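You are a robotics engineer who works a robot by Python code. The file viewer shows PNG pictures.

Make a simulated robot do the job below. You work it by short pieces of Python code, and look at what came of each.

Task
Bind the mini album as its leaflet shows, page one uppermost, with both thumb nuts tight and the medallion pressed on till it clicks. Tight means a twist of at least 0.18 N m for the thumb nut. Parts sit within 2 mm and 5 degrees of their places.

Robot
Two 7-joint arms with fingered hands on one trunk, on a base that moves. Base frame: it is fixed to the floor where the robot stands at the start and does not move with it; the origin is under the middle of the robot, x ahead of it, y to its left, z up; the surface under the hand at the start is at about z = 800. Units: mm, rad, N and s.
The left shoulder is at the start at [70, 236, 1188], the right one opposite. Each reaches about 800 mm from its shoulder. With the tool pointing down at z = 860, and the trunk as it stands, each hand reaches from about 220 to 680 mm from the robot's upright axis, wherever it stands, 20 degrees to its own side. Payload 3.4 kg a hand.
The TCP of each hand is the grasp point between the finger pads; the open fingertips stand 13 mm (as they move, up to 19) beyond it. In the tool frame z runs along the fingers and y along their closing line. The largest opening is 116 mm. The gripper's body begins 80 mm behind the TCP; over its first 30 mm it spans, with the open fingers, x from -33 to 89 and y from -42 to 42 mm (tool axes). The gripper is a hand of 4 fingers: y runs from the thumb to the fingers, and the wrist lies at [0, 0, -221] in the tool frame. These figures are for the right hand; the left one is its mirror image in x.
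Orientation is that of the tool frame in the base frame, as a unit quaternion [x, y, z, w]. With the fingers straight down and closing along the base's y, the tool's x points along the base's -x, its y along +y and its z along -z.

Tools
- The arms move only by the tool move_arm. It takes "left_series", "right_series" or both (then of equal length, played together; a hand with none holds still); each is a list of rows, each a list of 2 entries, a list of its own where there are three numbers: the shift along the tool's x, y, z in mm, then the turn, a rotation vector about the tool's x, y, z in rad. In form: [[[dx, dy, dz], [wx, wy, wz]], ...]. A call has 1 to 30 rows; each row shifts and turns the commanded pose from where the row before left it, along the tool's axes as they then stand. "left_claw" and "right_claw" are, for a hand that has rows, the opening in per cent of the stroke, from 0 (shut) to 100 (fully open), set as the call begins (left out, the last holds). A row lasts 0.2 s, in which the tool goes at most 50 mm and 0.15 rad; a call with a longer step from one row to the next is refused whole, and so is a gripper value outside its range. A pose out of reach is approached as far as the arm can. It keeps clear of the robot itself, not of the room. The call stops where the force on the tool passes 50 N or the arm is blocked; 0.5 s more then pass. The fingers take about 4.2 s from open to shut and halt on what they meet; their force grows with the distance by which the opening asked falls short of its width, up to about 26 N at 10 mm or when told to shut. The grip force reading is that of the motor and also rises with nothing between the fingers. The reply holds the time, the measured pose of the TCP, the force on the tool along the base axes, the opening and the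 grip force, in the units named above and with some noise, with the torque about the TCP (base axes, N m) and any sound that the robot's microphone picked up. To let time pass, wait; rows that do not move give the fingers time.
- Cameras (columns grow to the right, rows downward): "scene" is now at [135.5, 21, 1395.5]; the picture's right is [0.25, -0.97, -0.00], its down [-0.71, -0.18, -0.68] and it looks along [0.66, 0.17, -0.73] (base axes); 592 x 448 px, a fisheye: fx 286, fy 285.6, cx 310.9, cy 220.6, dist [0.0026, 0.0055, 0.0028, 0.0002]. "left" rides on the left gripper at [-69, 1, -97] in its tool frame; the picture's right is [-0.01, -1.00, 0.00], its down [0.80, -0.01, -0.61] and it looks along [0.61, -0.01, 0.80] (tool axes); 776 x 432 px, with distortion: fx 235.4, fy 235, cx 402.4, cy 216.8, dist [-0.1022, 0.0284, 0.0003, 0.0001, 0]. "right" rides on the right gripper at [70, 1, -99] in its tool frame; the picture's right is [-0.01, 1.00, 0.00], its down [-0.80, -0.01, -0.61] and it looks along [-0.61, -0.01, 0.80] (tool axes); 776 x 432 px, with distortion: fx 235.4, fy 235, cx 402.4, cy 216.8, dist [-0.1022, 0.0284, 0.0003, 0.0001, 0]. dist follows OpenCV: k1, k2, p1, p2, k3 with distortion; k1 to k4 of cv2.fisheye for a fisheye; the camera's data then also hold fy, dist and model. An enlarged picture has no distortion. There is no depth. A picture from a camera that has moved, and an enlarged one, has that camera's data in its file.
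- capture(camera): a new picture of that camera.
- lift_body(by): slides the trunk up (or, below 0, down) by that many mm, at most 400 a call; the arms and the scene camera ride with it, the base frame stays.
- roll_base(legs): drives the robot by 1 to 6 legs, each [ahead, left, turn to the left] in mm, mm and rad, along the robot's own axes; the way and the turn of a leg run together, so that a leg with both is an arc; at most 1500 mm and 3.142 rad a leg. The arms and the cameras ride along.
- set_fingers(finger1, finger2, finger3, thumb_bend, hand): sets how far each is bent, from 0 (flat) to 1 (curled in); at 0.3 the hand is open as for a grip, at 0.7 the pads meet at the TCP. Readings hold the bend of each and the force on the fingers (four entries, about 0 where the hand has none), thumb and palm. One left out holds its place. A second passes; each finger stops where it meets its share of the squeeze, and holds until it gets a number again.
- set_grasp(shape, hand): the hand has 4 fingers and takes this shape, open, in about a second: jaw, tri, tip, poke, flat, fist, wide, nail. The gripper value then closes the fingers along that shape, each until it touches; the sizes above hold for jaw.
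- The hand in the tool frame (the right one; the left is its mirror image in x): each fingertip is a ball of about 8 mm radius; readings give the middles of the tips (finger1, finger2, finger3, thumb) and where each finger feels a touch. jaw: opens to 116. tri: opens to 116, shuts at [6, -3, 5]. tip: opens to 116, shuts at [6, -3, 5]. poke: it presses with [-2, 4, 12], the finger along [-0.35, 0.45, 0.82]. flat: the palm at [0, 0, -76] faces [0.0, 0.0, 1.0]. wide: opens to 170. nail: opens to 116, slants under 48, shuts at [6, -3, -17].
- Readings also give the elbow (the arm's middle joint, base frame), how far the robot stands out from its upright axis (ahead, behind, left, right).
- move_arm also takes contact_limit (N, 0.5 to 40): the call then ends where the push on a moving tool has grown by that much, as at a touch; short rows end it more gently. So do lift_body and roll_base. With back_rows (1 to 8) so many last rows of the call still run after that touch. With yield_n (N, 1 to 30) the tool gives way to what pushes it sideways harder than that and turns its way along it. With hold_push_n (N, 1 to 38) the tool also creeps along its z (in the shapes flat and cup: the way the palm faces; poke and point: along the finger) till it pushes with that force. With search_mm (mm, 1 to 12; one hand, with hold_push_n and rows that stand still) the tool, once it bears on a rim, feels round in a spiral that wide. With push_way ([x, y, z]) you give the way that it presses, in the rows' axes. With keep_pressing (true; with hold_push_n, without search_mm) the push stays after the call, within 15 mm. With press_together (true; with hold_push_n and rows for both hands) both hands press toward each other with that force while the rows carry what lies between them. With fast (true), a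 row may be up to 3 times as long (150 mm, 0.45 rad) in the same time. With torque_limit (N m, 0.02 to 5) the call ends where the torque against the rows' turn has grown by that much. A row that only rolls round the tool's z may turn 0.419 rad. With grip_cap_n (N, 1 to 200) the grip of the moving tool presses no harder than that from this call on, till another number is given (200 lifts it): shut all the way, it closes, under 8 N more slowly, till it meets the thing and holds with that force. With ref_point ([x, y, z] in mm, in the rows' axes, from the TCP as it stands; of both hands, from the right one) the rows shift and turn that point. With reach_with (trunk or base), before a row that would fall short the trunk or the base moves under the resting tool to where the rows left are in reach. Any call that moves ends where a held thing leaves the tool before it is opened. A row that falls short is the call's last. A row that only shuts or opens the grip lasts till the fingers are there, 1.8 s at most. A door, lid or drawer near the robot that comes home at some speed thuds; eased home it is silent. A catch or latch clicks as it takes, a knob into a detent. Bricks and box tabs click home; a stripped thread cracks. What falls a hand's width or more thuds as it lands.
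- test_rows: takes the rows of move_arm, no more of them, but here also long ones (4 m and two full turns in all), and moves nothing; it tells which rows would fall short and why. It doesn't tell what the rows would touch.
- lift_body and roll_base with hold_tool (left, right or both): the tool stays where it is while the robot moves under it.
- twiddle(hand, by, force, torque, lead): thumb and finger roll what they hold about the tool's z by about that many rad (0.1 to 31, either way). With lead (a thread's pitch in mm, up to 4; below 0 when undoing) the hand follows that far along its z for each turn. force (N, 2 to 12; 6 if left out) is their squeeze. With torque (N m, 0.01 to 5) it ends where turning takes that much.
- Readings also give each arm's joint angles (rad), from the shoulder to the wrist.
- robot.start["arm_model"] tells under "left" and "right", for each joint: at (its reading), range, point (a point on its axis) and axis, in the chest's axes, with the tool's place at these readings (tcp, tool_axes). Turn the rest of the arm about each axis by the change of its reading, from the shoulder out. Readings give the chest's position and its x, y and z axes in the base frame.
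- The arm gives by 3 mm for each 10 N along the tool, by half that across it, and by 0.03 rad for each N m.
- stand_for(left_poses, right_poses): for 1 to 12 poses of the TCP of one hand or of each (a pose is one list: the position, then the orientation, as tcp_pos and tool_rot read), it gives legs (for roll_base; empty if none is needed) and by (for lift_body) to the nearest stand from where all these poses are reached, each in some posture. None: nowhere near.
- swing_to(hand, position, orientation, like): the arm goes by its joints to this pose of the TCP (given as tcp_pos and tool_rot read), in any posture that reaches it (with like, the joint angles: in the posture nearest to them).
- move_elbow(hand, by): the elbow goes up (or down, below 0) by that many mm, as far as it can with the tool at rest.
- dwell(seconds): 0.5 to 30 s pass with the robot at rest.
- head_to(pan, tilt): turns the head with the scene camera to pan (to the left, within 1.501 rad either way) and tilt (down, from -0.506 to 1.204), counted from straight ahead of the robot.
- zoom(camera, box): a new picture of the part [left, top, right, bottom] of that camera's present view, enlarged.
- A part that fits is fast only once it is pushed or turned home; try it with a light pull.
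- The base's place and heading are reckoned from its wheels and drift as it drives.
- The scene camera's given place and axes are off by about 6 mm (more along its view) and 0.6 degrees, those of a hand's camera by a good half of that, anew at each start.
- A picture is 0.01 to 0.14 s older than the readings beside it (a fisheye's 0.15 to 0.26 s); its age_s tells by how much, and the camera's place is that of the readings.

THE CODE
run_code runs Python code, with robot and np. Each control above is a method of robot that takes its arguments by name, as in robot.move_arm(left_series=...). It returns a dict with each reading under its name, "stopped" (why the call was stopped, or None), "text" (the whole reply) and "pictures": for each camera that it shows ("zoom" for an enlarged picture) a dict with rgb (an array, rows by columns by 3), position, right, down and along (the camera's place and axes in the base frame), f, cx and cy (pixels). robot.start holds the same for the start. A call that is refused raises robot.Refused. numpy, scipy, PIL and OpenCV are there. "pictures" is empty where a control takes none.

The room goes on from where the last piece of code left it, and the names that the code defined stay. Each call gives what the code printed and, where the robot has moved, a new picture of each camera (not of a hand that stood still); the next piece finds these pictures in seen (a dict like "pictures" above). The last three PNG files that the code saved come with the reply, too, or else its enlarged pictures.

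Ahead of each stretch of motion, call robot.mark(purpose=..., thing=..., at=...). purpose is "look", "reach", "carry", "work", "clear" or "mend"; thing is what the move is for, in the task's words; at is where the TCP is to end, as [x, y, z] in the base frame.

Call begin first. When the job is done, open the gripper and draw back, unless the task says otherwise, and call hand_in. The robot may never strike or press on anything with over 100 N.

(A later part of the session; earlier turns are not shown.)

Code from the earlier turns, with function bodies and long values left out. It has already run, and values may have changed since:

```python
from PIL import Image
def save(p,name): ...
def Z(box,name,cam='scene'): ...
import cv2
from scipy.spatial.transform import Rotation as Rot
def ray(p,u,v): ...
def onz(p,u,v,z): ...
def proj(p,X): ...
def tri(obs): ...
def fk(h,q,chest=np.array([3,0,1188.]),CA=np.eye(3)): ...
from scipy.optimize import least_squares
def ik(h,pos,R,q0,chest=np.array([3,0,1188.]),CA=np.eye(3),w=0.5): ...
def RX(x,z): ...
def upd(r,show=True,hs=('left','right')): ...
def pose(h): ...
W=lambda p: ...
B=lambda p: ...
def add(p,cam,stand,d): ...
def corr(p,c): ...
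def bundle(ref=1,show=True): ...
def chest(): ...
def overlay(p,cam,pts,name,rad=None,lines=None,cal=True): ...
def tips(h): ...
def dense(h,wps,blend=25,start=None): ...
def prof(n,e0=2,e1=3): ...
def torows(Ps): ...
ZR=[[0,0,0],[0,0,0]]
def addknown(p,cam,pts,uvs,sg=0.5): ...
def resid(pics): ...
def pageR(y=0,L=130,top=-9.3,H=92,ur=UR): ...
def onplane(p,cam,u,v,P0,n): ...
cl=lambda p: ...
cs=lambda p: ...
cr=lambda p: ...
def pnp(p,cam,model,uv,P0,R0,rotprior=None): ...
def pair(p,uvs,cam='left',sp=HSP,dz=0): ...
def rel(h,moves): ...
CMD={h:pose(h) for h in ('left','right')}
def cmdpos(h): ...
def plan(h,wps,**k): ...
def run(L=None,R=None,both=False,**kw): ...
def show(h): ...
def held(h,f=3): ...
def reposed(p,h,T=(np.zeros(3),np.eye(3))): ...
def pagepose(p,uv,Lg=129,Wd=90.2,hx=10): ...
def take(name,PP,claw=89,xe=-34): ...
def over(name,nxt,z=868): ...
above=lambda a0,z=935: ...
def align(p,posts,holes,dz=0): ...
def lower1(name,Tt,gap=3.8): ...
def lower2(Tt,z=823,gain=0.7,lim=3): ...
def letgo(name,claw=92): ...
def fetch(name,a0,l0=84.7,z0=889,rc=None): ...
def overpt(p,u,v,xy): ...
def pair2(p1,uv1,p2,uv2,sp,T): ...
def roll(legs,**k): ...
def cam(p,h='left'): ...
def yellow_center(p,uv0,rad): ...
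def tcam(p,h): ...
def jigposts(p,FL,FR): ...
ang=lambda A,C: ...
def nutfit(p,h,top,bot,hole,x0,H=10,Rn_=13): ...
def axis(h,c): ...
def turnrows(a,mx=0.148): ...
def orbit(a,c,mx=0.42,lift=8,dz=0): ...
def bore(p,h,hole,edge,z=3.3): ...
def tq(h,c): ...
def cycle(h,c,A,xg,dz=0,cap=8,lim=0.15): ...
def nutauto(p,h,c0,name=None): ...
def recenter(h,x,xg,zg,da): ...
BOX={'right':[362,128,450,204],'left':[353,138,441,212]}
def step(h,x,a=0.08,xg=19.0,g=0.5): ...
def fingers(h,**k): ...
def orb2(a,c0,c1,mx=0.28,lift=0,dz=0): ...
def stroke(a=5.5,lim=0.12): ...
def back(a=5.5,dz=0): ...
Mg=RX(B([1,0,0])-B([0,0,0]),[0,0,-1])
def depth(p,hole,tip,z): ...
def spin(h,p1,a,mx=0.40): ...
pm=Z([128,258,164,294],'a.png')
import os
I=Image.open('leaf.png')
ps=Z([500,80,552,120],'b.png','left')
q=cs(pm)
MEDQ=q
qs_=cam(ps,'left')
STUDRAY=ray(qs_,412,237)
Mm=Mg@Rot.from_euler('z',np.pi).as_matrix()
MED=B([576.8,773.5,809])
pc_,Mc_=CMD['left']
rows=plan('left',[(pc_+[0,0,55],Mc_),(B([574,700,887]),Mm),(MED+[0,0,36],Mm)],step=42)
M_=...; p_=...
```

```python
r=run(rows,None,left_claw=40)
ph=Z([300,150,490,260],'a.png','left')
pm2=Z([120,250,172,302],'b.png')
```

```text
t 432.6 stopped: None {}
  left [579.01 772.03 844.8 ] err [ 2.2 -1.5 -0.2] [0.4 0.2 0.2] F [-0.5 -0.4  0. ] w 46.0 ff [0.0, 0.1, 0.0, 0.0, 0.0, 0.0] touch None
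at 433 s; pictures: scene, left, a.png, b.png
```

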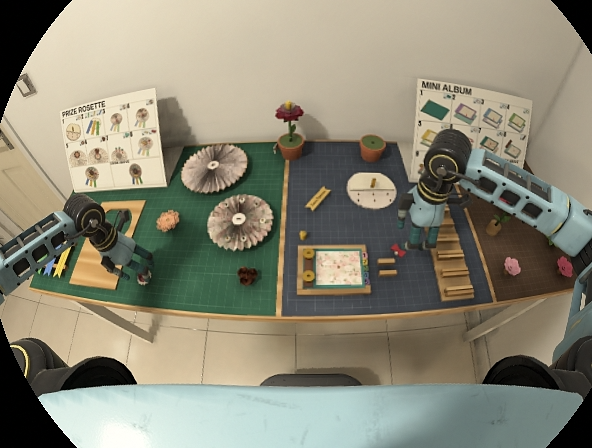

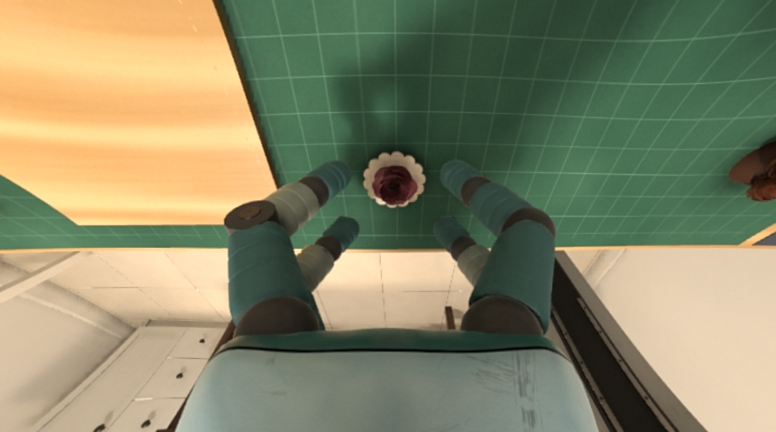

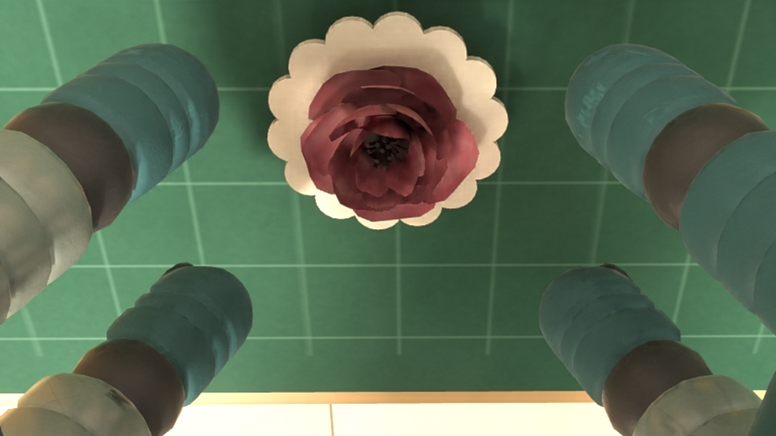

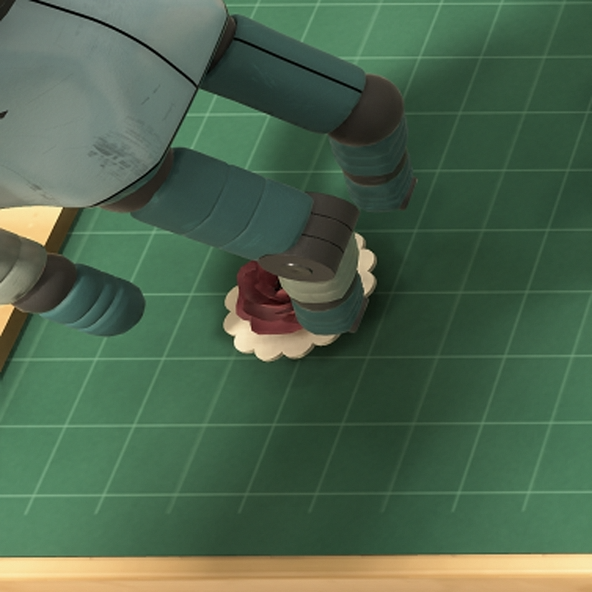

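```python
def discfit(p,q,z,frame=lambda X:X):
    im=p['rgb'].astype(int); m=((im[...,0]>150)&(im[...,1]>130)&(im[...,0]>=im[...,1])).astype(np.uint8)
    red=((im[...,0]>im[...,1]+5)).astype(np.uint8)
    n,lb,st,ce=cv2.connectedComponentsWithStats(red|m); h,w=m.shape
    k=min([i for i in range(1,n) if st[i,4]>5000],key=lambda i:np.hypot(ce[i,0]-w/2,ce[i,1]-h*0.4))
    ct=max(cv2.findContours((lb==k).astype(np.uint8),cv2.RETR_EXTERNAL,cv2.CHAIN_APPROX_NONE)[0],key=len)[:,0]
    md=cv2.dilate(m,np.ones((5,5),np.uint8)); ct=ct[md[ct[:,1],ct[:,0]]>0]
    Pm=np.array([frame(onz(q,u,v,z)) for u,v in ct])
    s=least_squares(lambda c:np.linalg.norm(Pm[:,:2]-c[:2],axis=1)-c[2],[*Pm[:,:2].mean(0),20]); return s.x,len(ct),np.percentile(s.fun,[2,98])
qh=cam(ph,'left')
gh=np.array([W(onz(qh,u,v,800.5)) for u,v in [(399.5,338.5),(398,265.5),(493,265),(303,266),(499,182),(297,183)]]); print(gh)
gs_=np.array([W(onz(MEDQ,u,v,800.5)) for u,v in [(303,517),(326,441),(251,442),(227,518),(152,518),(176,443)]]); print(gs_)
for z in (805,808,811):
    print(z,discfit(ph,qh,z,W),discfit(pm,MEDQ,z,W))
```

```text
[[518.76 773.26 800.5 ]
 [538.78 773.39 800.5 ]
 [538.85 753.9  800.5 ]
 [538.72 792.85 800.5 ]
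 [558.85 753.81 800.5 ]
 [558.7  792.53 800.5 ]]
[[519.79 750.94 800.5 ]
 [540.45 752.51 800.5 ]
 [540.31 772.93 800.5 ]
 [519.66 771.22 800.5 ]
 [519.8  791.35 800.5 ]
 [540.18 793.35 800.5 ]]
805 (array([572.85, 774.99,  20.95]), 702, array([-1.29,  0.83])) (array([578.54, 776.61,  20.46]), 399, array([-1.03,  0.98]))
808 (array([574.49, 774.91,  20.51]), 702, array([-1.26,  0.81])) (array([577.27, 774.46,  20.35]), 399, array([-1.03,  0.98]))
811 (array([576.14, 774.82,  20.07]), 702, array([-1.24,  0.79])) (array([576.01, 772.32,  20.25]), 399, array([-1.02,  0.97]))
at 433 s; pictures: none, as the robot has not moved
```

```python
P,M=pose('left'); c_=M.T@(B([574.9,774.9,808.8])-P); print(c_)
pc_,Mc_=CMD['left']; g_=pc_+Mc_@c_+[0,0,5]
r=run(plan('left',[(g_+[0,0,5],Mc_)],step=20,e0=1,e1=2),None)
r=run([[[0,0,1.5],[0,0,0]]]*6,None,contact_limit=2)
print(r['left_fingertips'])
ph=Z([320,160,470,250],'a.png','left'); print(discfit(ph,tcam(ph,'left'),5))
pm2=Z([120,250,172,302],'b.png')
```

```text
[ 4.    3.09 35.99]
t 433.4 stopped: None {}
  left [572.9  775.99 818.3 ] err [ 0.1 -0.6 -0.7] [0.4 0.2 0.2] F [ 0.   0.  -0.2] w 46.0 ff [0.1, 0.0, 0.0, 0.0, 0.0, 0.0] touch None
t 435.0 stopped: stopped in row 6 (left hand): the force on the tool changed by as much as was asked; the commanded pose now lies on the row's line, as far along as the tool got {'stopped in row 6 (left hand)': "the force on the tool changed by as much as was asked; the commanded pose now lies on the row's line, as far along as the tool got"}
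  left [572.59 775.52 813.5 ] err [0. 0. 0.] [0. 0. 0.] F [ 0.9  0.4 -1.3] w 46.5 ff [0.0, 0.0, 0.1, 0.0, 0.1, 0.1] touch None
[[-19.1, 30.8, 4.1], [18.3, 31.1, 4.2], [18.8, -30.9, 4.3], [-19.3, -30.7, 4.9]]
(array([-4.15, -2.58, 20.21]), 1025, array([-1.22,  0.8 ]))
at 435 s; pictures: scene, left, a.png, b.png
```

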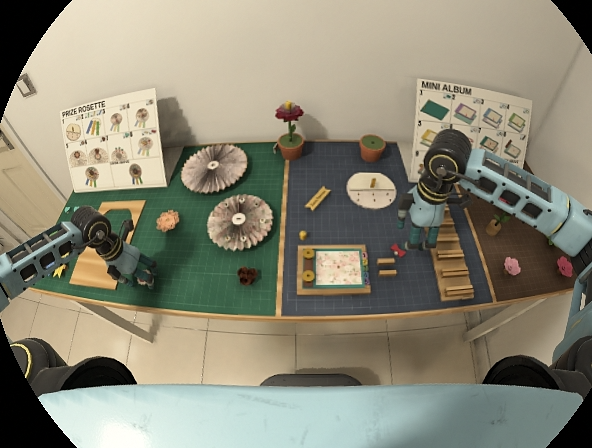

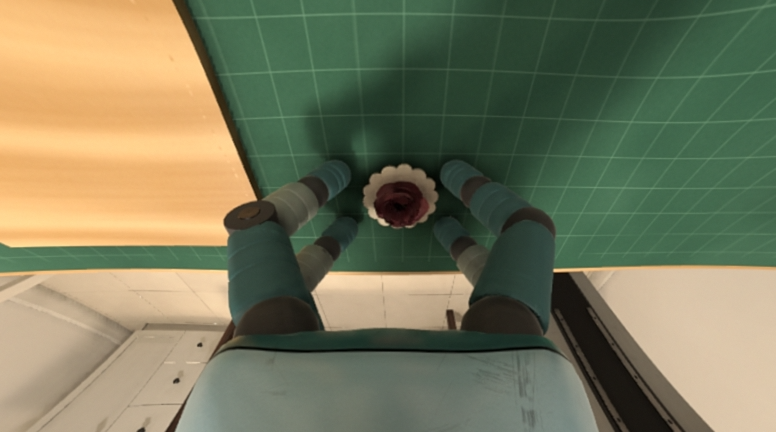

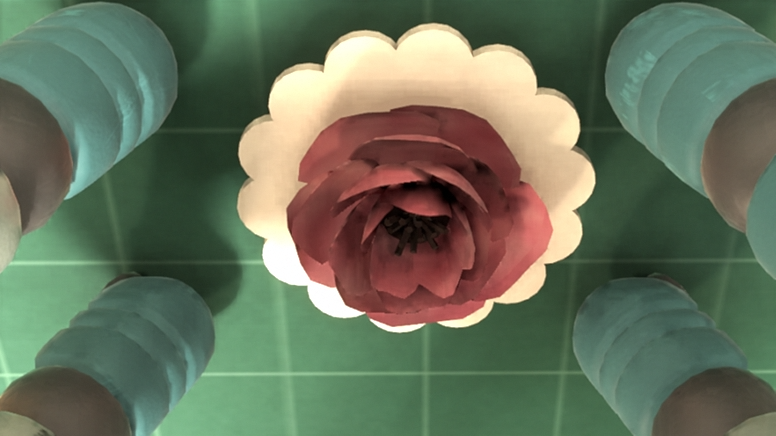

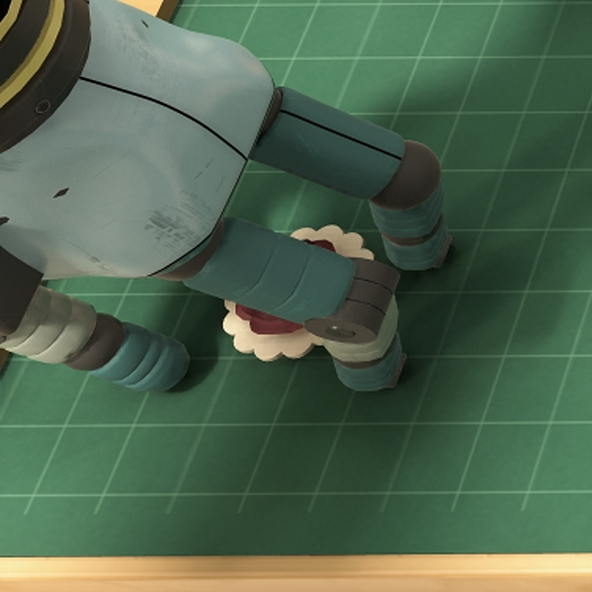

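```python
r=run([[[-1.0,-0.7,-0.9],[0,0,0]],[[-2.8,-1.9,0],[0,0,0]]],None)
ph=Z([320,160,470,250],'a.png','left'); print(discfit(ph,tcam(ph,'left'),5.5))
r=run([ZR]*3,None,left_claw=10,grip_cap_n=10)
print(r['left_fingertips'])
ph=Z([320,160,470,250],'a.png','left'); print(discfit(ph,tcam(ph,'left'),5.5))
pm2=Z([120,250,172,302],'b.png')
```

```text
t 435.9 stopped: None {}
  left [577.56 773.16 815.  ] err [1.2 0.3 0.6] [ 0.  -0.  -0.1] F [-0.6 -0.2  0. ] w 46.5 ff [0.0, 0.1, 0.1, 0.1, 0.0, 0.0] touch None
(array([-0.58, -0.59, 20.14]), 975, array([-1.24,  0.8 ]))
t 437.6 stopped: None {}
  left [578.18 774.61 816.7 ] err [1.8 1.7 2.3] [ 0.   0.1 -0.1] F [-0.1  0.3  2.6] w 19.3 ff [10.1, 11.3, 14.8, 0.0, 9.5, 0.0] touch [[-14.9, 12.4, 3.8], [14.9, 15.6, 8.7], [15.1, -14.1, 8.6], [-15.3, -11.4, 4.2]]
[[-19.6, 16.6, 2.2], [18.5, 13.5, 2.5], [18.7, -13.0, 1.8], [-18.7, -13.0, 2.9]]
(array([ 1.33,  0.8 , 19.3 ]), 291, array([-2.37,  1.6 ]))
at 438 s; pictures: scene, left, a.png, b.png
```

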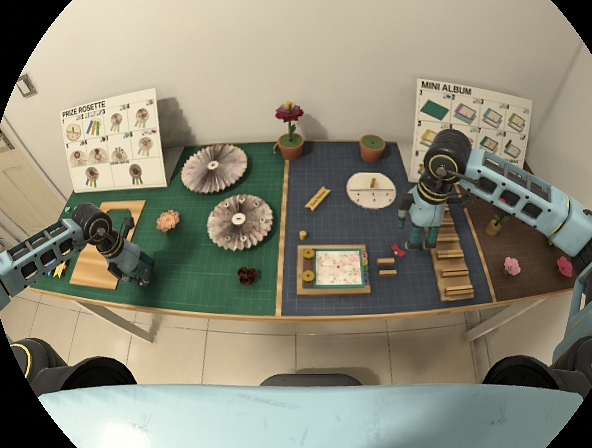

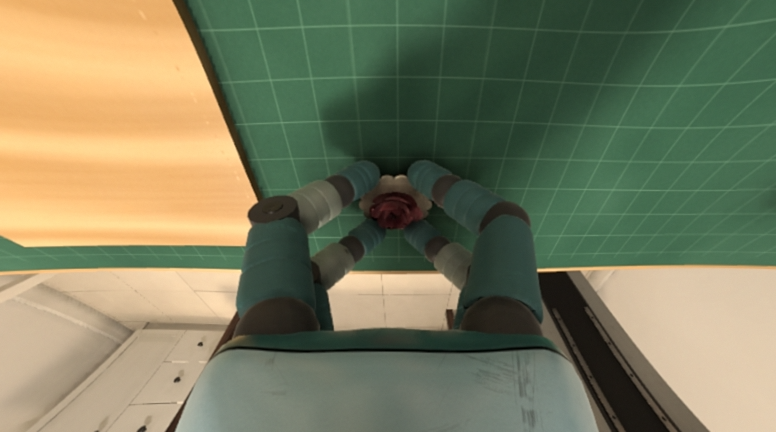

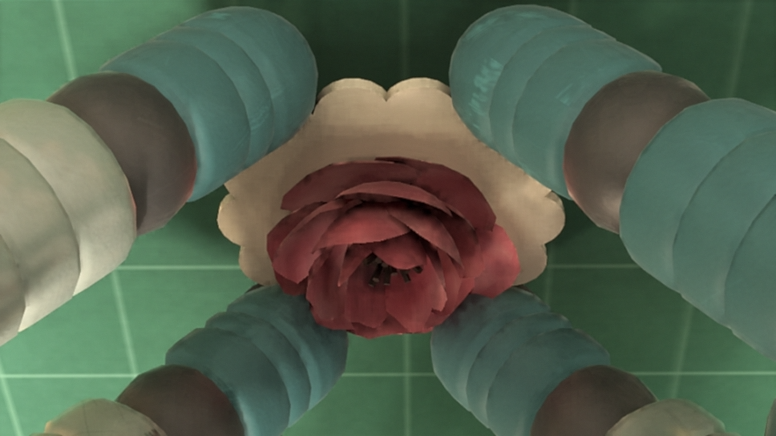

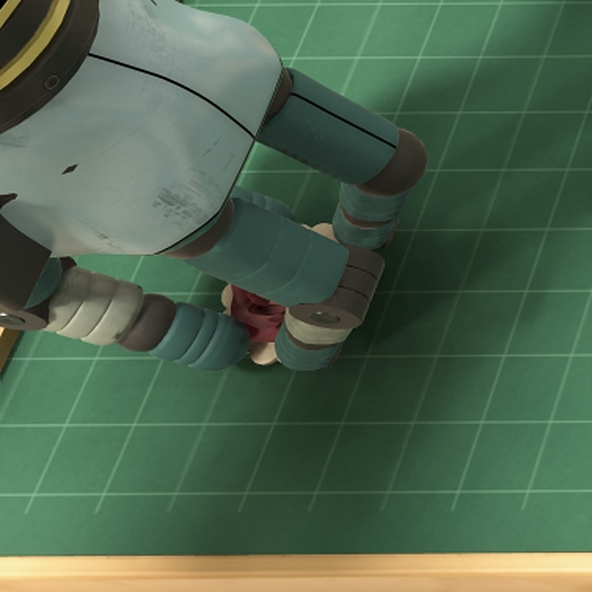

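```python
robot.mark(purpose='mend',thing='medallion',at=list(map(float,CMD['left'][0]-[0,0,2])))
r=run([ZR],None,left_claw=34)
ph=Z([320,160,470,250],'a.png','left'); d_=discfit(ph,tcam(ph,'left'),6.3); print(d_)
pm2=Z([120,250,172,302],'b.png')
```

```text
t 439.6 stopped: None {}
  left [578.08 774.59 816.8 ] err [1.7 1.7 2.4] [ 0.1 -0.   0.1] F [ 0.  -0.1  0. ] w 39.4 ff [0.0, 0.0, 0.0, 0.1, 0.1, 0.0] touch None
(array([-2.75,  0.79, 19.79]), 941, array([-1.24,  0.79]))
at 440 s; pictures: scene, left, a.png, b.png
```

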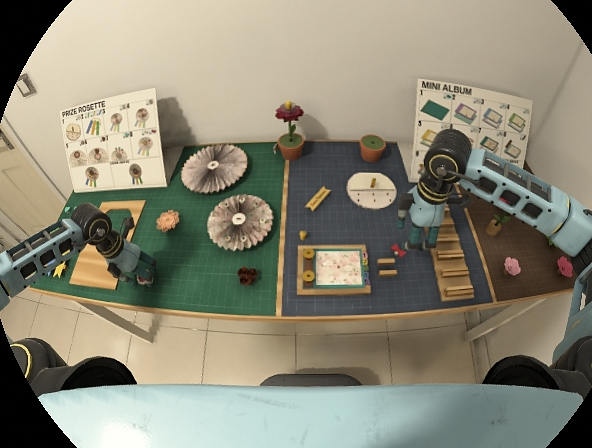

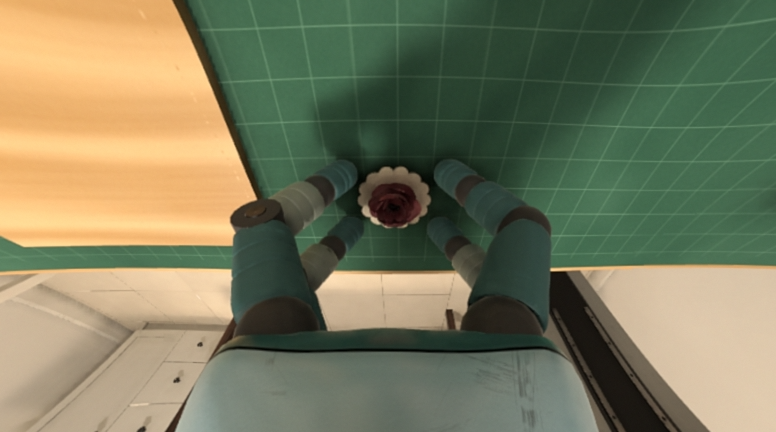

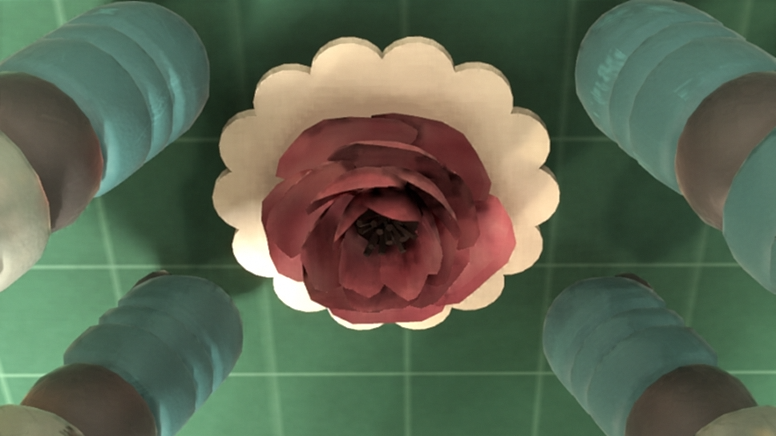

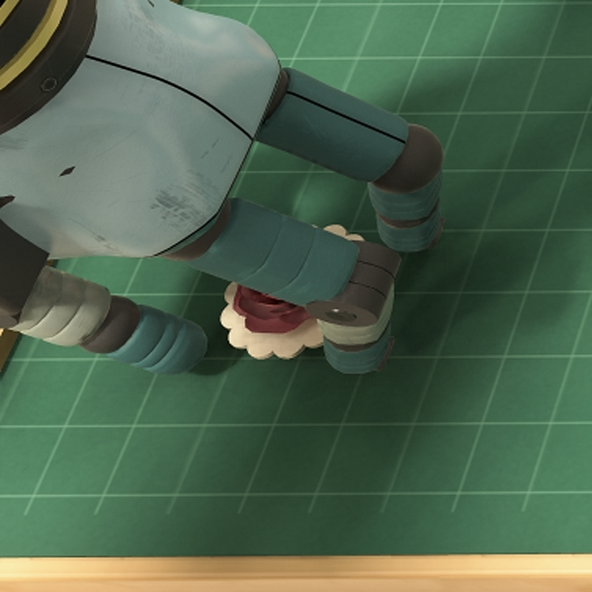

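```python
r=run([[[-0.9,0.7,2.0],[0,0,0]]]+[ZR]*5,None,hold_push_n=4); print(r['left_fingertips'])
r=run([ZR]*4,None,left_claw=17,grip_cap_n=4,hold_push_n=3); print(r['left_fingertips'])
ph=Z([320,160,470,250],'a.png','left'); d_=discfit(ph,tcam(ph,'left'),4.5); print(d_)
pm2=Z([120,250,172,302],'b.png')
```

```text
t 441.1 stopped: None {}
  left [577.67 774.61 812.9 ] err [0. 0. 0.] [0. 0. 0.] F [0.  0.1 3. ] w 39.7 ff [2.9, 1.0, 0.0, 0.0, 0.6, 0.0] touch [[-19.7, 29.9, 14.3], [17.7, 30.6, 14.1], None, [-21.4, -30.6, 14.1]]
[[-18.9, 28.3, 4.7], [19.1, 28.4, 5.5], [18.5, -26.5, 5.0], [-18.8, -27.7, 5.0]]
t 442.9 stopped: None {}
  left [577.63 774.81 812.9 ] err [0. 0. 0.] [0. 0. 0.] F [0.2 0.8 1.9] w 22.3 ff [2.9, 4.9, 2.6, 0.1, 3.5, 0.1] touch [[-14.7, 16.2, 5.3], [14.8, 16.6, 7.0], [14.5, -12.8, 4.4], [-14.5, -12.7, 4.5]]
[[-19.3, 20.2, 4.0], [18.5, 18.9, 3.7], [19.1, -16.7, 3.7], [-19.3, -17.3, 3.9]]
(array([-1.02,  1.2 , 19.77]), 820, array([-2.19,  1.31]))
at 443 s; pictures: scene, left, a.png, b.png
```

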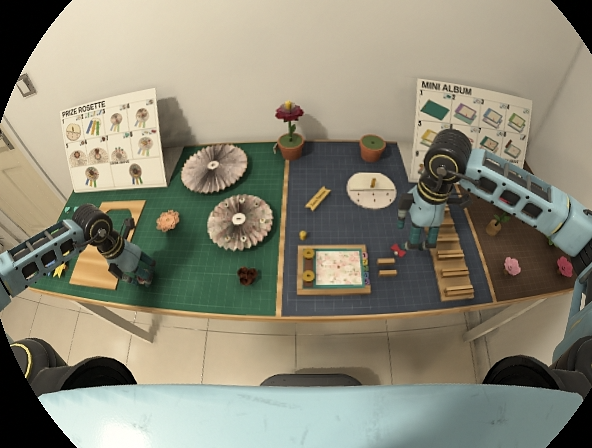

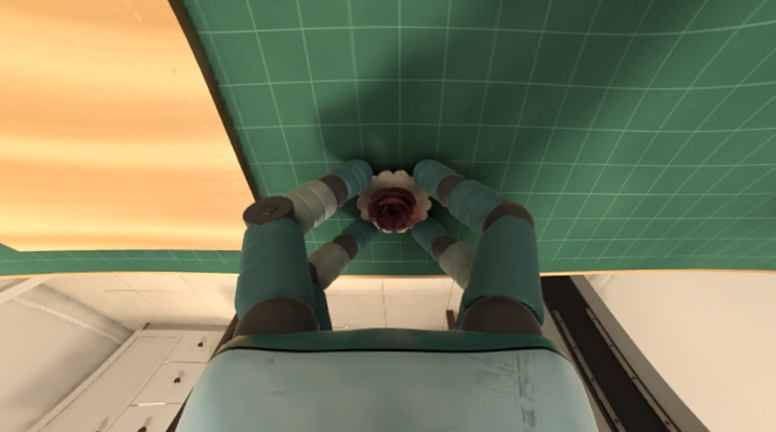

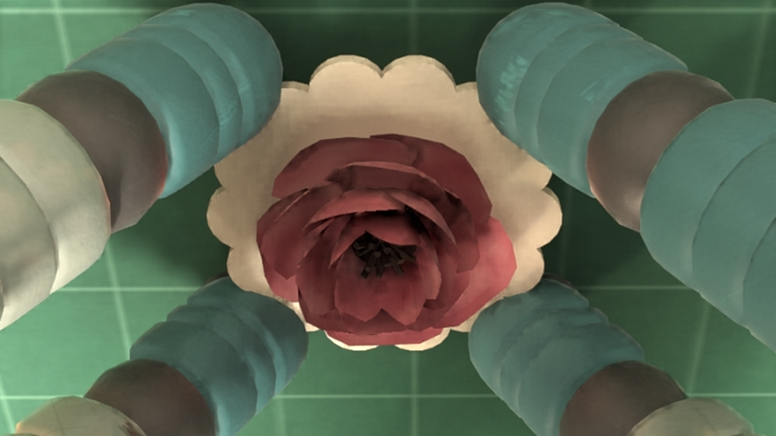

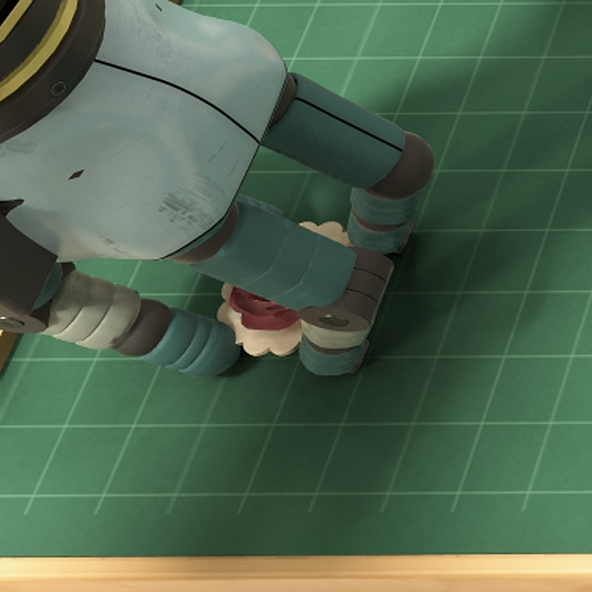

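```python
STUD=B([612,301,824.5])
robot.mark(purpose='carry',thing='medallion',at=list(map(float,STUD+[0,0,7])))
pSt=Z([315,245,365,295],'c.png')
r=run([[[0,0,-5],[0,0,0]],[[0,0,-9],[0,0,0]]],None); print(r['left_fingertips'])
tz=[t[2] for t in r['left_touch'] if t is not None]
assert len(tz)==4 and max(tz)<8
pc_,Mc_=CMD['left']
r=run(plan('left',[(B([580,750,888]),Mm),(B([612,300,886]),Mm)],step=42),None); print(r['left_fingertips'])
ph=Z([320,140,470,250],'a.png','left')
p3=Z([350,220,490,330],'c.png','right')
p2=Z([305,235,375,305],'b.png')
```

```text
t 443.7 stopped: None {}
  left [577.47 775.59 827.8 ] err [-0.2  0.7  0.9] [ 0.1 -0.   0. ] F [-0.1  0.4  0.8] w 22.2 ff [2.4, 3.6, 2.4, 0.0, 3.4, 0.1] touch [[-14.2, 14.9, 3.8], [13.4, 14.7, 3.5], [13.9, -13.7, 4.5], [-14.0, -12.7, 4.3]]
[[-19.3, 20.2, 4.0], [18.5, 18.9, 3.7], [19.1, -16.7, 3.7], [-19.3, -17.3, 3.9]]
t 448.0 stopped: None {}
  left [612.93 301.34 884.3 ] err [ 0.9  1.3 -1.7] [ 0.1 -0.   0.2] F [-0.1  0.5  0.6] w 23.0 ff [2.1, 4.4, 2.6, 0.1, 3.9, 0.0] touch [[-14.2, 14.9, 4.1], [14.6, 14.9, 3.7], [14.4, -12.9, 3.7], [-14.4, -13.3, 4.1]]
[[-19.3, 20.2, 4.0], [18.6, 18.8, 3.8], [19.1, -16.7, 3.7], [-19.3, -17.3, 3.9]]
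at 448 s; pictures: scene, left, a.png, c.png, b.png
```

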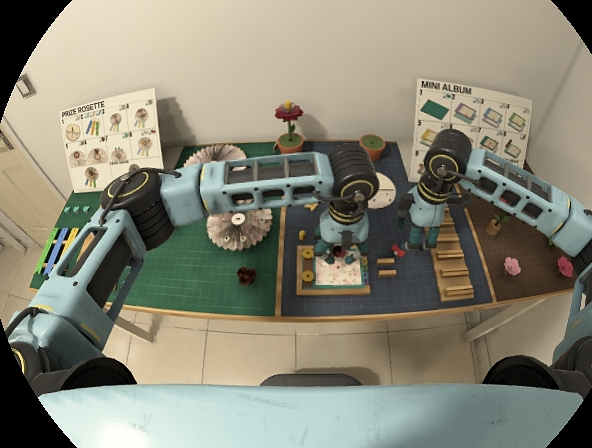

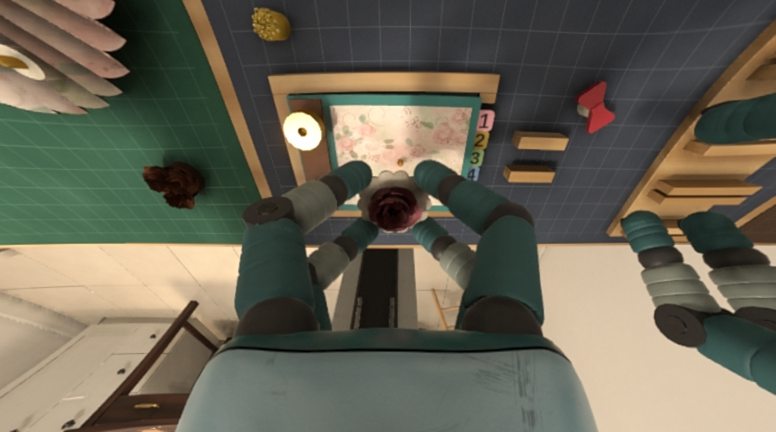

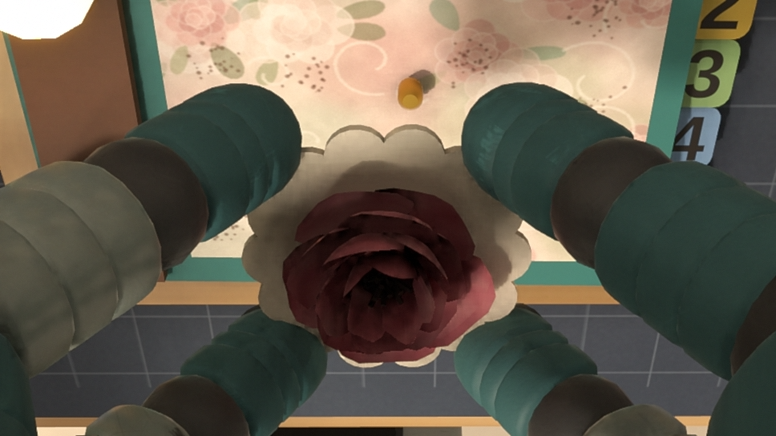

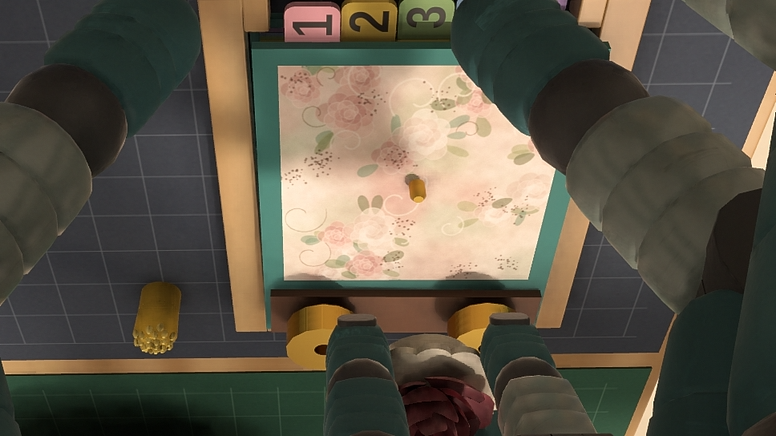

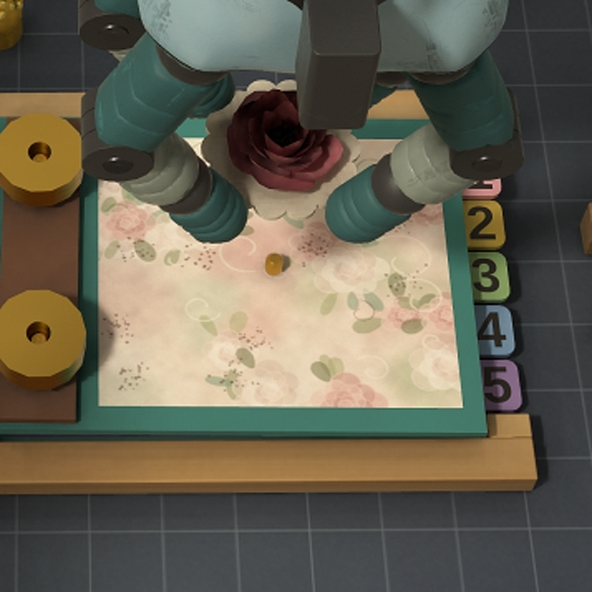

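```python
qt_=tcam(ph,'left')
for z in (58,60,62): print(z,onz(qt_,411,99.5,z),onz(qt_,410,88,z+7))
pfn=Z([265,100,340,160],'b.png','left'); c0=onz(tcam(seen['left'],'left'),302,131,55); xf=nutauto(pfn,'left',c0,'b.png')
pd=Z([345,163,445,240],'a.png','left')
P,M=pose('left'); print(M)
o1,d1=STUDRAY; o2,d2=ray(cam(ph,'left'),411,99.5)
s=np.linalg.lstsq(np.c_[d1,-d2],o2-o1,rcond=None)[0]; print(W(o1+s[0]*d1),W(o2+s[1]*d2))
```

```text
58 [-1.12 -2.56 58.  ] [-0.37 -2.34 65.  ]
60 [-0.21 -2.55 60.  ] [ 0.5  -2.33 67.  ]
62 [ 0.69 -2.55 62.  ] [ 1.38 -2.32 69.  ]
nut [-26.76  63.98  54.15] angle in hand 10.4 in room (cw) 22.1
[[-0.98  0.2  -0.  ]
 [ 0.2   0.98 -0.  ]
 [-0.   -0.   -1.  ]]
[611.6  298.38 818.09] [609.14 297.34 819.2 ]
at 448 s; pictures: b.png, a.png
```

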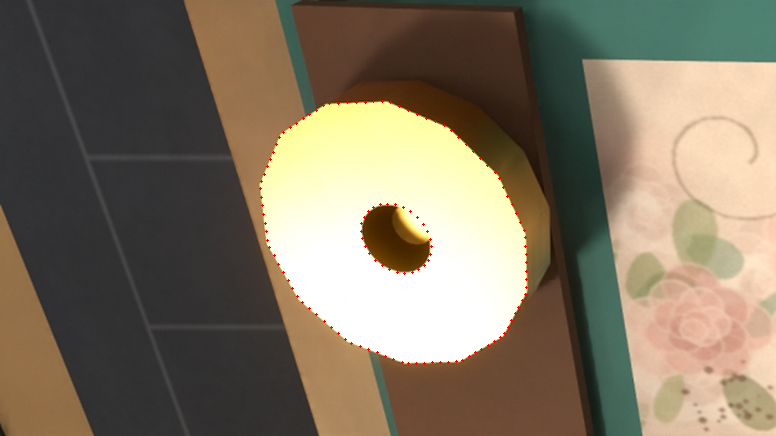

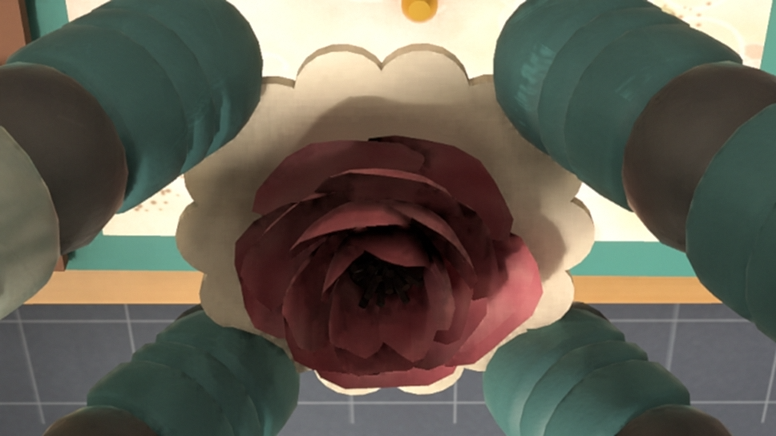

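```python
qd=tcam(pd,'left'); uvn=[(382,70),(295,86),(469,84),(193,201),(204,274),(578,199),(570,272),(387,388)]
for z in (2,3,4):
    Pm=np.array([onz(qd,u,v,z) for u,v in uvn])
    s=least_squares(lambda c:np.linalg.norm(Pm[:,:2]-c[:2],axis=1)-c[2],[0,0,20]); print(z,s.x,s.fun,np.degrees(np.arctan2(Pm[:,1]-s.x[1],-(Pm[:,0]-s.x[0]))))
qf=tcam(pfn,'left'); print(onz(qf,583,59,69),onz(qf,774,62,69)); ql=tcam(seen['left'],'left'); print(onz(ql,330,106,69),onz(ql,472,108,69))
```

```text
2 [-2.02  0.53 18.66] [-0.2  -0.04  0.07  0.23 -0.14  0.28 -0.22  0.03] [   0.49   25.33  -23.94   75.89  102.26  -74.61 -100.95  179.42]
3 [-1.34  0.56 18.84] [-0.2  -0.04  0.07  0.23 -0.14  0.28 -0.23  0.03] [   0.49   25.33  -23.94   75.89  102.26  -74.61 -100.95  179.42]
4 [-0.66  0.59 19.01] [-0.21 -0.04  0.07  0.24 -0.14  0.28 -0.23  0.03] [   0.49   25.33  -23.94   75.89  102.26  -74.61 -100.95  179.42]
[-40.38  46.57  69.  ] [-40.22  27.09  69.  ]
[-40.16  46.67  69.  ] [-39.4  -52.22  69.  ]
at 448 s; pictures: none, as the robot has not moved
```

```python
pR0=Z([390,250,460,310],'c.png','right'); pS0=Z([320,245,360,285],'b.png')
pc_,Mc_=CMD['left']
r=run(plan('left',[(pc_+Mc_@[2.3,-3.1,44],Mc_)],step=20,e0=1,e1=2),None)
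ph=Z([300,80,490,250],'a.png','left')
pR1=Z([390,250,460,310],'c.png','right'); pS1=Z([320,245,360,285],'b.png')
save(np.hstack([pS0['rgb'],pS1['rgb']]),'b.png'); save(np.vstack([pR0['rgb'],pR1['rgb']]),'c.png')
pfn=robot.zoom(camera='left',box=[215,110,315,190])['pictures']['zoom']; xf2=nutauto(pfn,'left',xf[:3]-[2.3,-3.1,44],'a.png')
print('stud now',np.array([1.5,-2.5,63])+xf2[:3]-xf[:3])
```

```text
t 449.1 stopped: None {}
  left [610.86 297.96 841.  ] err [ 1.2  1.1 -1. ] [0.1 0.1 0.2] F [-0.3  0.3  0. ] w 22.7 ff [2.4, 3.8, 2.9, 0.1, 3.4, 0.1] touch [[-13.7, 15.0, 4.0], [13.4, 15.3, 4.7], [14.3, -12.7, 4.4], [-14.5, -13.3, 4.1]]
nut [-29.69  67.88  10.74] angle in hand 10.4 in room (cw) 22.1
stud now [-1.43  1.39 19.59]
at 449 s; pictures: scene, left, b.png, c.png, a.png
```

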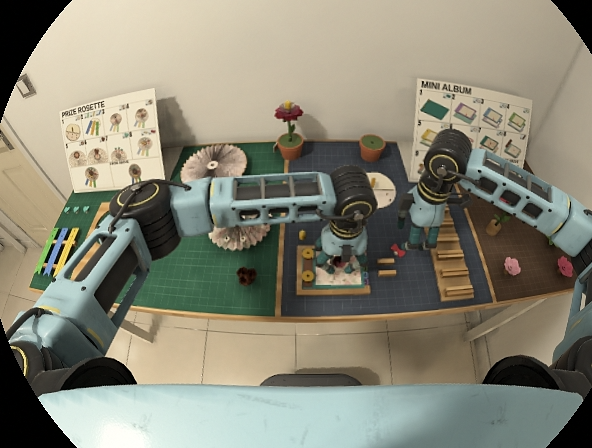

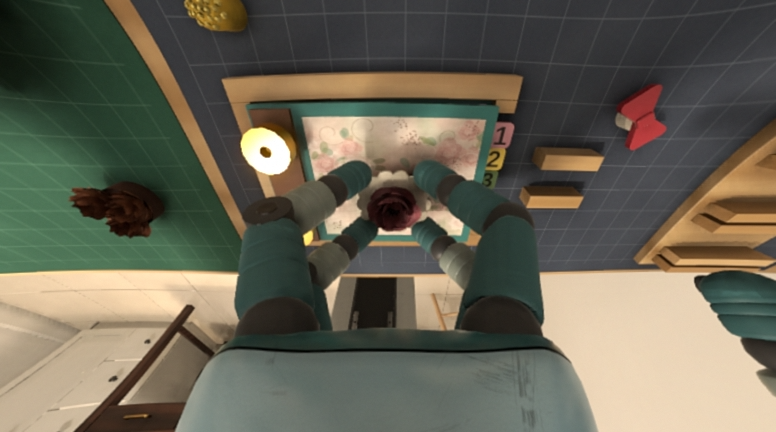

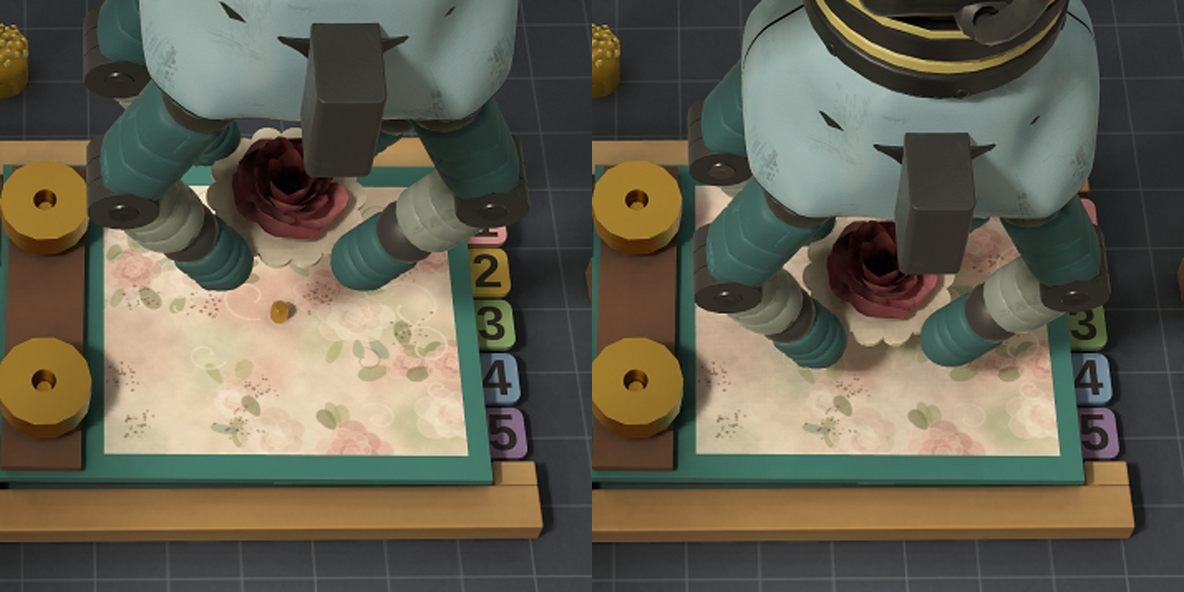

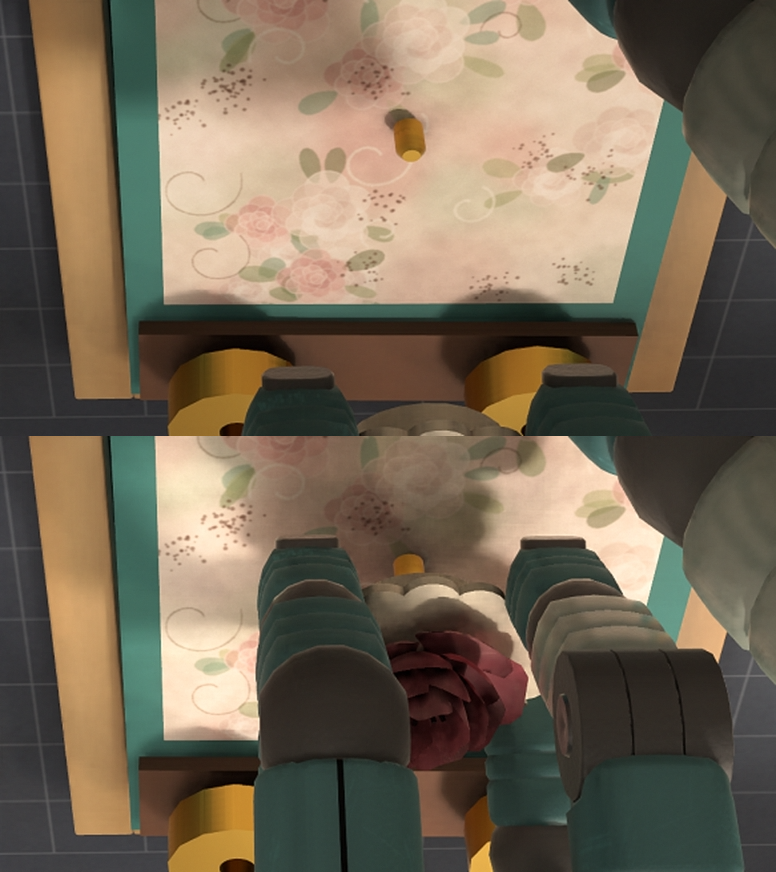

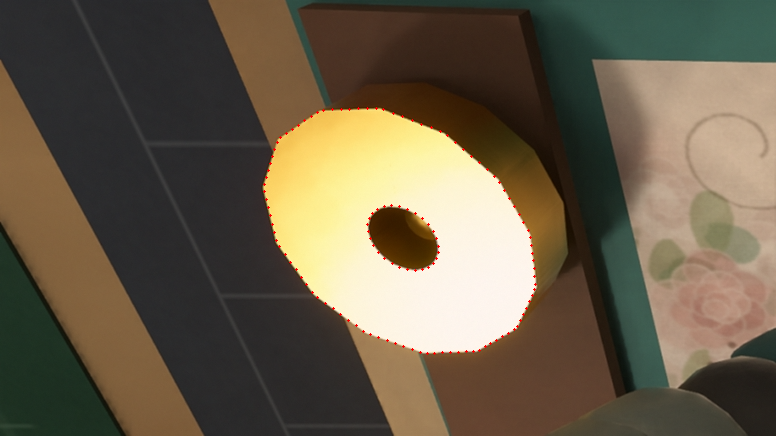

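```python
print('scene',W(onz(cs(pS0),280,309,821)),W(onz(cs(pS1),289,276,837.5)),W(onz(cs(pS1),290,341,837.5)))
q0=cam(pR0,'right'); q1=cam(pR1,'right')
print('right',W(onz(q0,412,155,821)),W(onz(q0,408.5,127,815)),W(onz(q1,307,104,827)),W(onz(q1,553,103,827)),W(onz(q1,441,155,837.5)))
```

```text
scene [610.45 299.33 821.  ] [612.39 297.93 837.5 ] [592.77 298.91 837.5 ]
right [610.98 300.19 821.  ] [610.99 300.33 815.  ] [629.01 280.34 827.  ] [590.92 280.7  827.  ] [609.47 279.9  837.5 ]
at 449 s; pictures: none, as the robot has not moved
```

```python
r=run([[[-0.8,0.9,3.5],[0,0,0]],[[0,0,1.5],[0,0,0]]]+[[[0,0,0.8],[0,0,0]]]*12,None,contact_limit=3.0); print(r['left_fingertips'])
pfn=robot.zoom(camera='left',box=[205,115,305,195])['pictures']['zoom']; dz_=841-pose('left')[0][2]; xf3=nutauto(pfn,'left',xf2[:3]-[-0.8,0.9,dz_],'a.png')
print('stud now',np.array([1.5,-2.5,63])+xf3[:3]-xf[:3])
pd=Z([345,163,445,240],'a.png','left')
pR1=Z([390,250,460,310],'c.png','right'); pS1=Z([320,245,360,285],'b.png')
```

```text
t 452.4 stopped: stopped in row 14 (left hand): the force on the tool changed by as much as was asked; the commanded pose now lies on the row's line, as far along as the tool got {'heard': 'snap', 'stopped in row 14 (left hand)': "the force on the tool changed by as much as was asked; the commanded pose now lies on the row's line, as far along as the tool got"}
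  left [610.74 298.04 828.9 ] err [0. 0. 0.] [0. 0. 0.] F [-0.7 -0.9 -0.8] w 22.4 ff [2.0, 3.9, 3.1, 0.0, 3.8, 0.0] touch [[-14.0, 14.5, 4.9], [14.5, 15.6, 3.8], [15.0, -11.5, 4.2], [-14.6, -12.9, 3.8]]
[[-19.3, 20.2, 4.0], [19.2, 19.2, 3.9], [19.1, -16.7, 3.7], [-19.3, -17.3, 3.9]]
nut [-29.    67.37  -0.79] angle in hand 10.4 in room (cw) 22.2
stud now [-0.74  0.88  8.06]
at 452 s; pictures: scene, left, a.png, c.png, b.png
```

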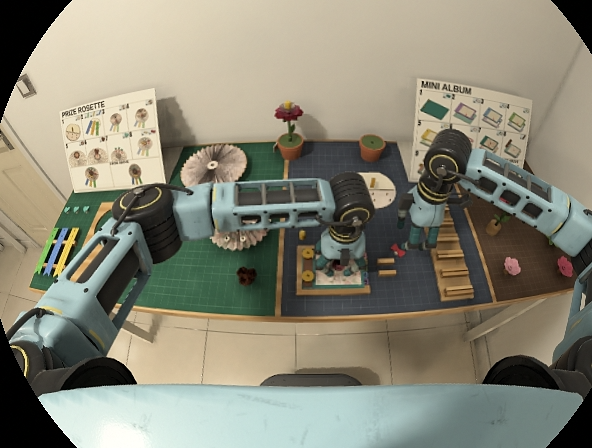

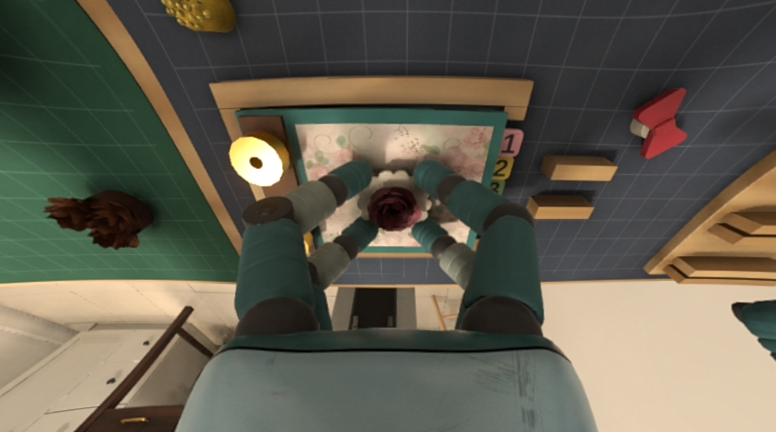

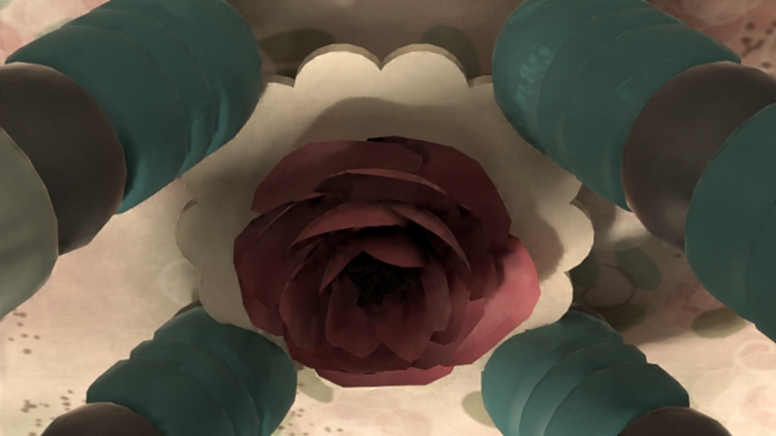

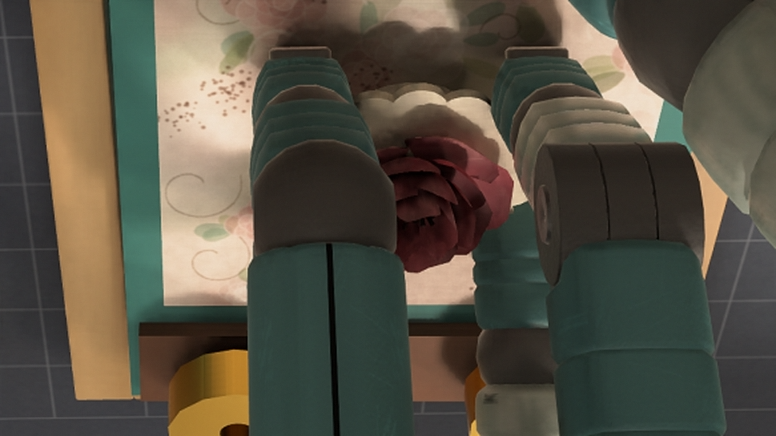

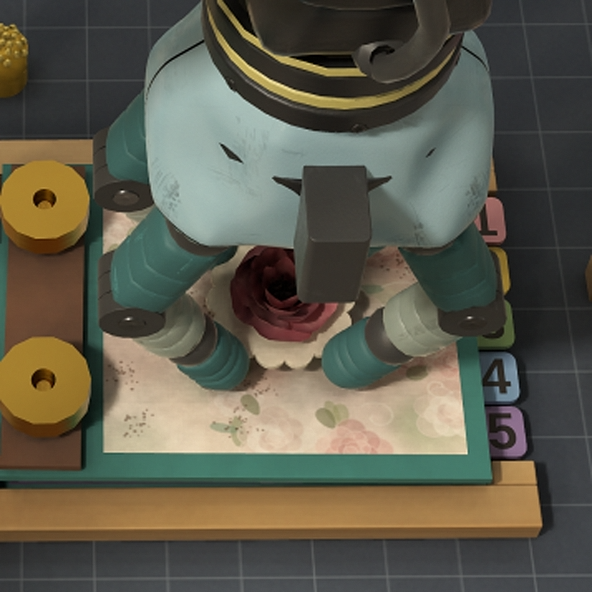

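```python
robot.mark(purpose='work',thing='medallion',at=list(map(float,CMD['left'][0])))
def nutz(x):
    return nutauto(robot.zoom(camera='left',box=[205,115,305,195])['pictures']['zoom'],'left',x[:3])
r=run([ZR]*5,None,hold_push_n=7); print(r.get('left_mean force'),r['left_fingertips'])
xf4=nutz(xf3); pA=Z([320,120,470,250],'a.png','left'); pRa=Z([390,250,460,310],'c.png','right')
r=run([[[0,0,-1.0],[0,0,0]]]*4+[ZR]*3,None); print(r.get('left_mean force'),r['left_fingertips'])
xf5=nutz(xf4); pB=Z([320,120,470,250],'a.png','left'); pRb=Z([390,250,460,310],'c.png','right')
save(np.vstack([pA['rgb'],pB['rgb']]),'a.png'); save(np.vstack([pRa['rgb'],pRb['rgb']]),'c.png')
```

```text
t 453.6 stopped: None {}
  left [610.94 298.08 828.6 ] err [0. 0. 0.] [0. 0. 0.] F [-0.4  0.3  6.6] w 22.6 ff [2.9, 8.4, 2.9, 0.0, 6.1, 0.0] touch [[-15.9, 16.8, 7.0], [16.2, 17.3, 9.1], [14.7, -11.9, 4.2], [-15.1, -14.5, 8.2]]
[-0.35, 0.41, 6.62] [[-19.3, 20.2, 4.0], [19.2, 19.2, 3.9], [19.1, -16.7, 3.7], [-19.3, -17.3, 3.9]]
nut [-28.85  67.38  -1.11] angle in hand 10.2 in room (cw) 21.9
t 455.1 stopped: None {}
  left [611.47 297.98 830.3 ] err [ 0.5 -0.1 -2.3] [0.1 0.1 0. ] F [ 0.5 -0.1 -1.5] w 21.4 ff [1.9, 4.7, 2.7, 0.0, 4.9, 0.0] touch [[-13.7, 15.0, 5.0], [14.4, 14.8, 5.4], [14.4, -13.0, 5.8], [-13.9, -12.9, 3.7]]
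[0.44, -0.24, -1.54] [[-19.3, 20.2, 4.0], [19.2, 19.2, 3.9], [18.8, -17.1, 4.8], [-17.9, -16.7, 3.8]]
nut [-28.8   67.48   0.09] angle in hand 10.3 in room (cw) 22.0
at 455 s; pictures: scene, a.png, c.png
```

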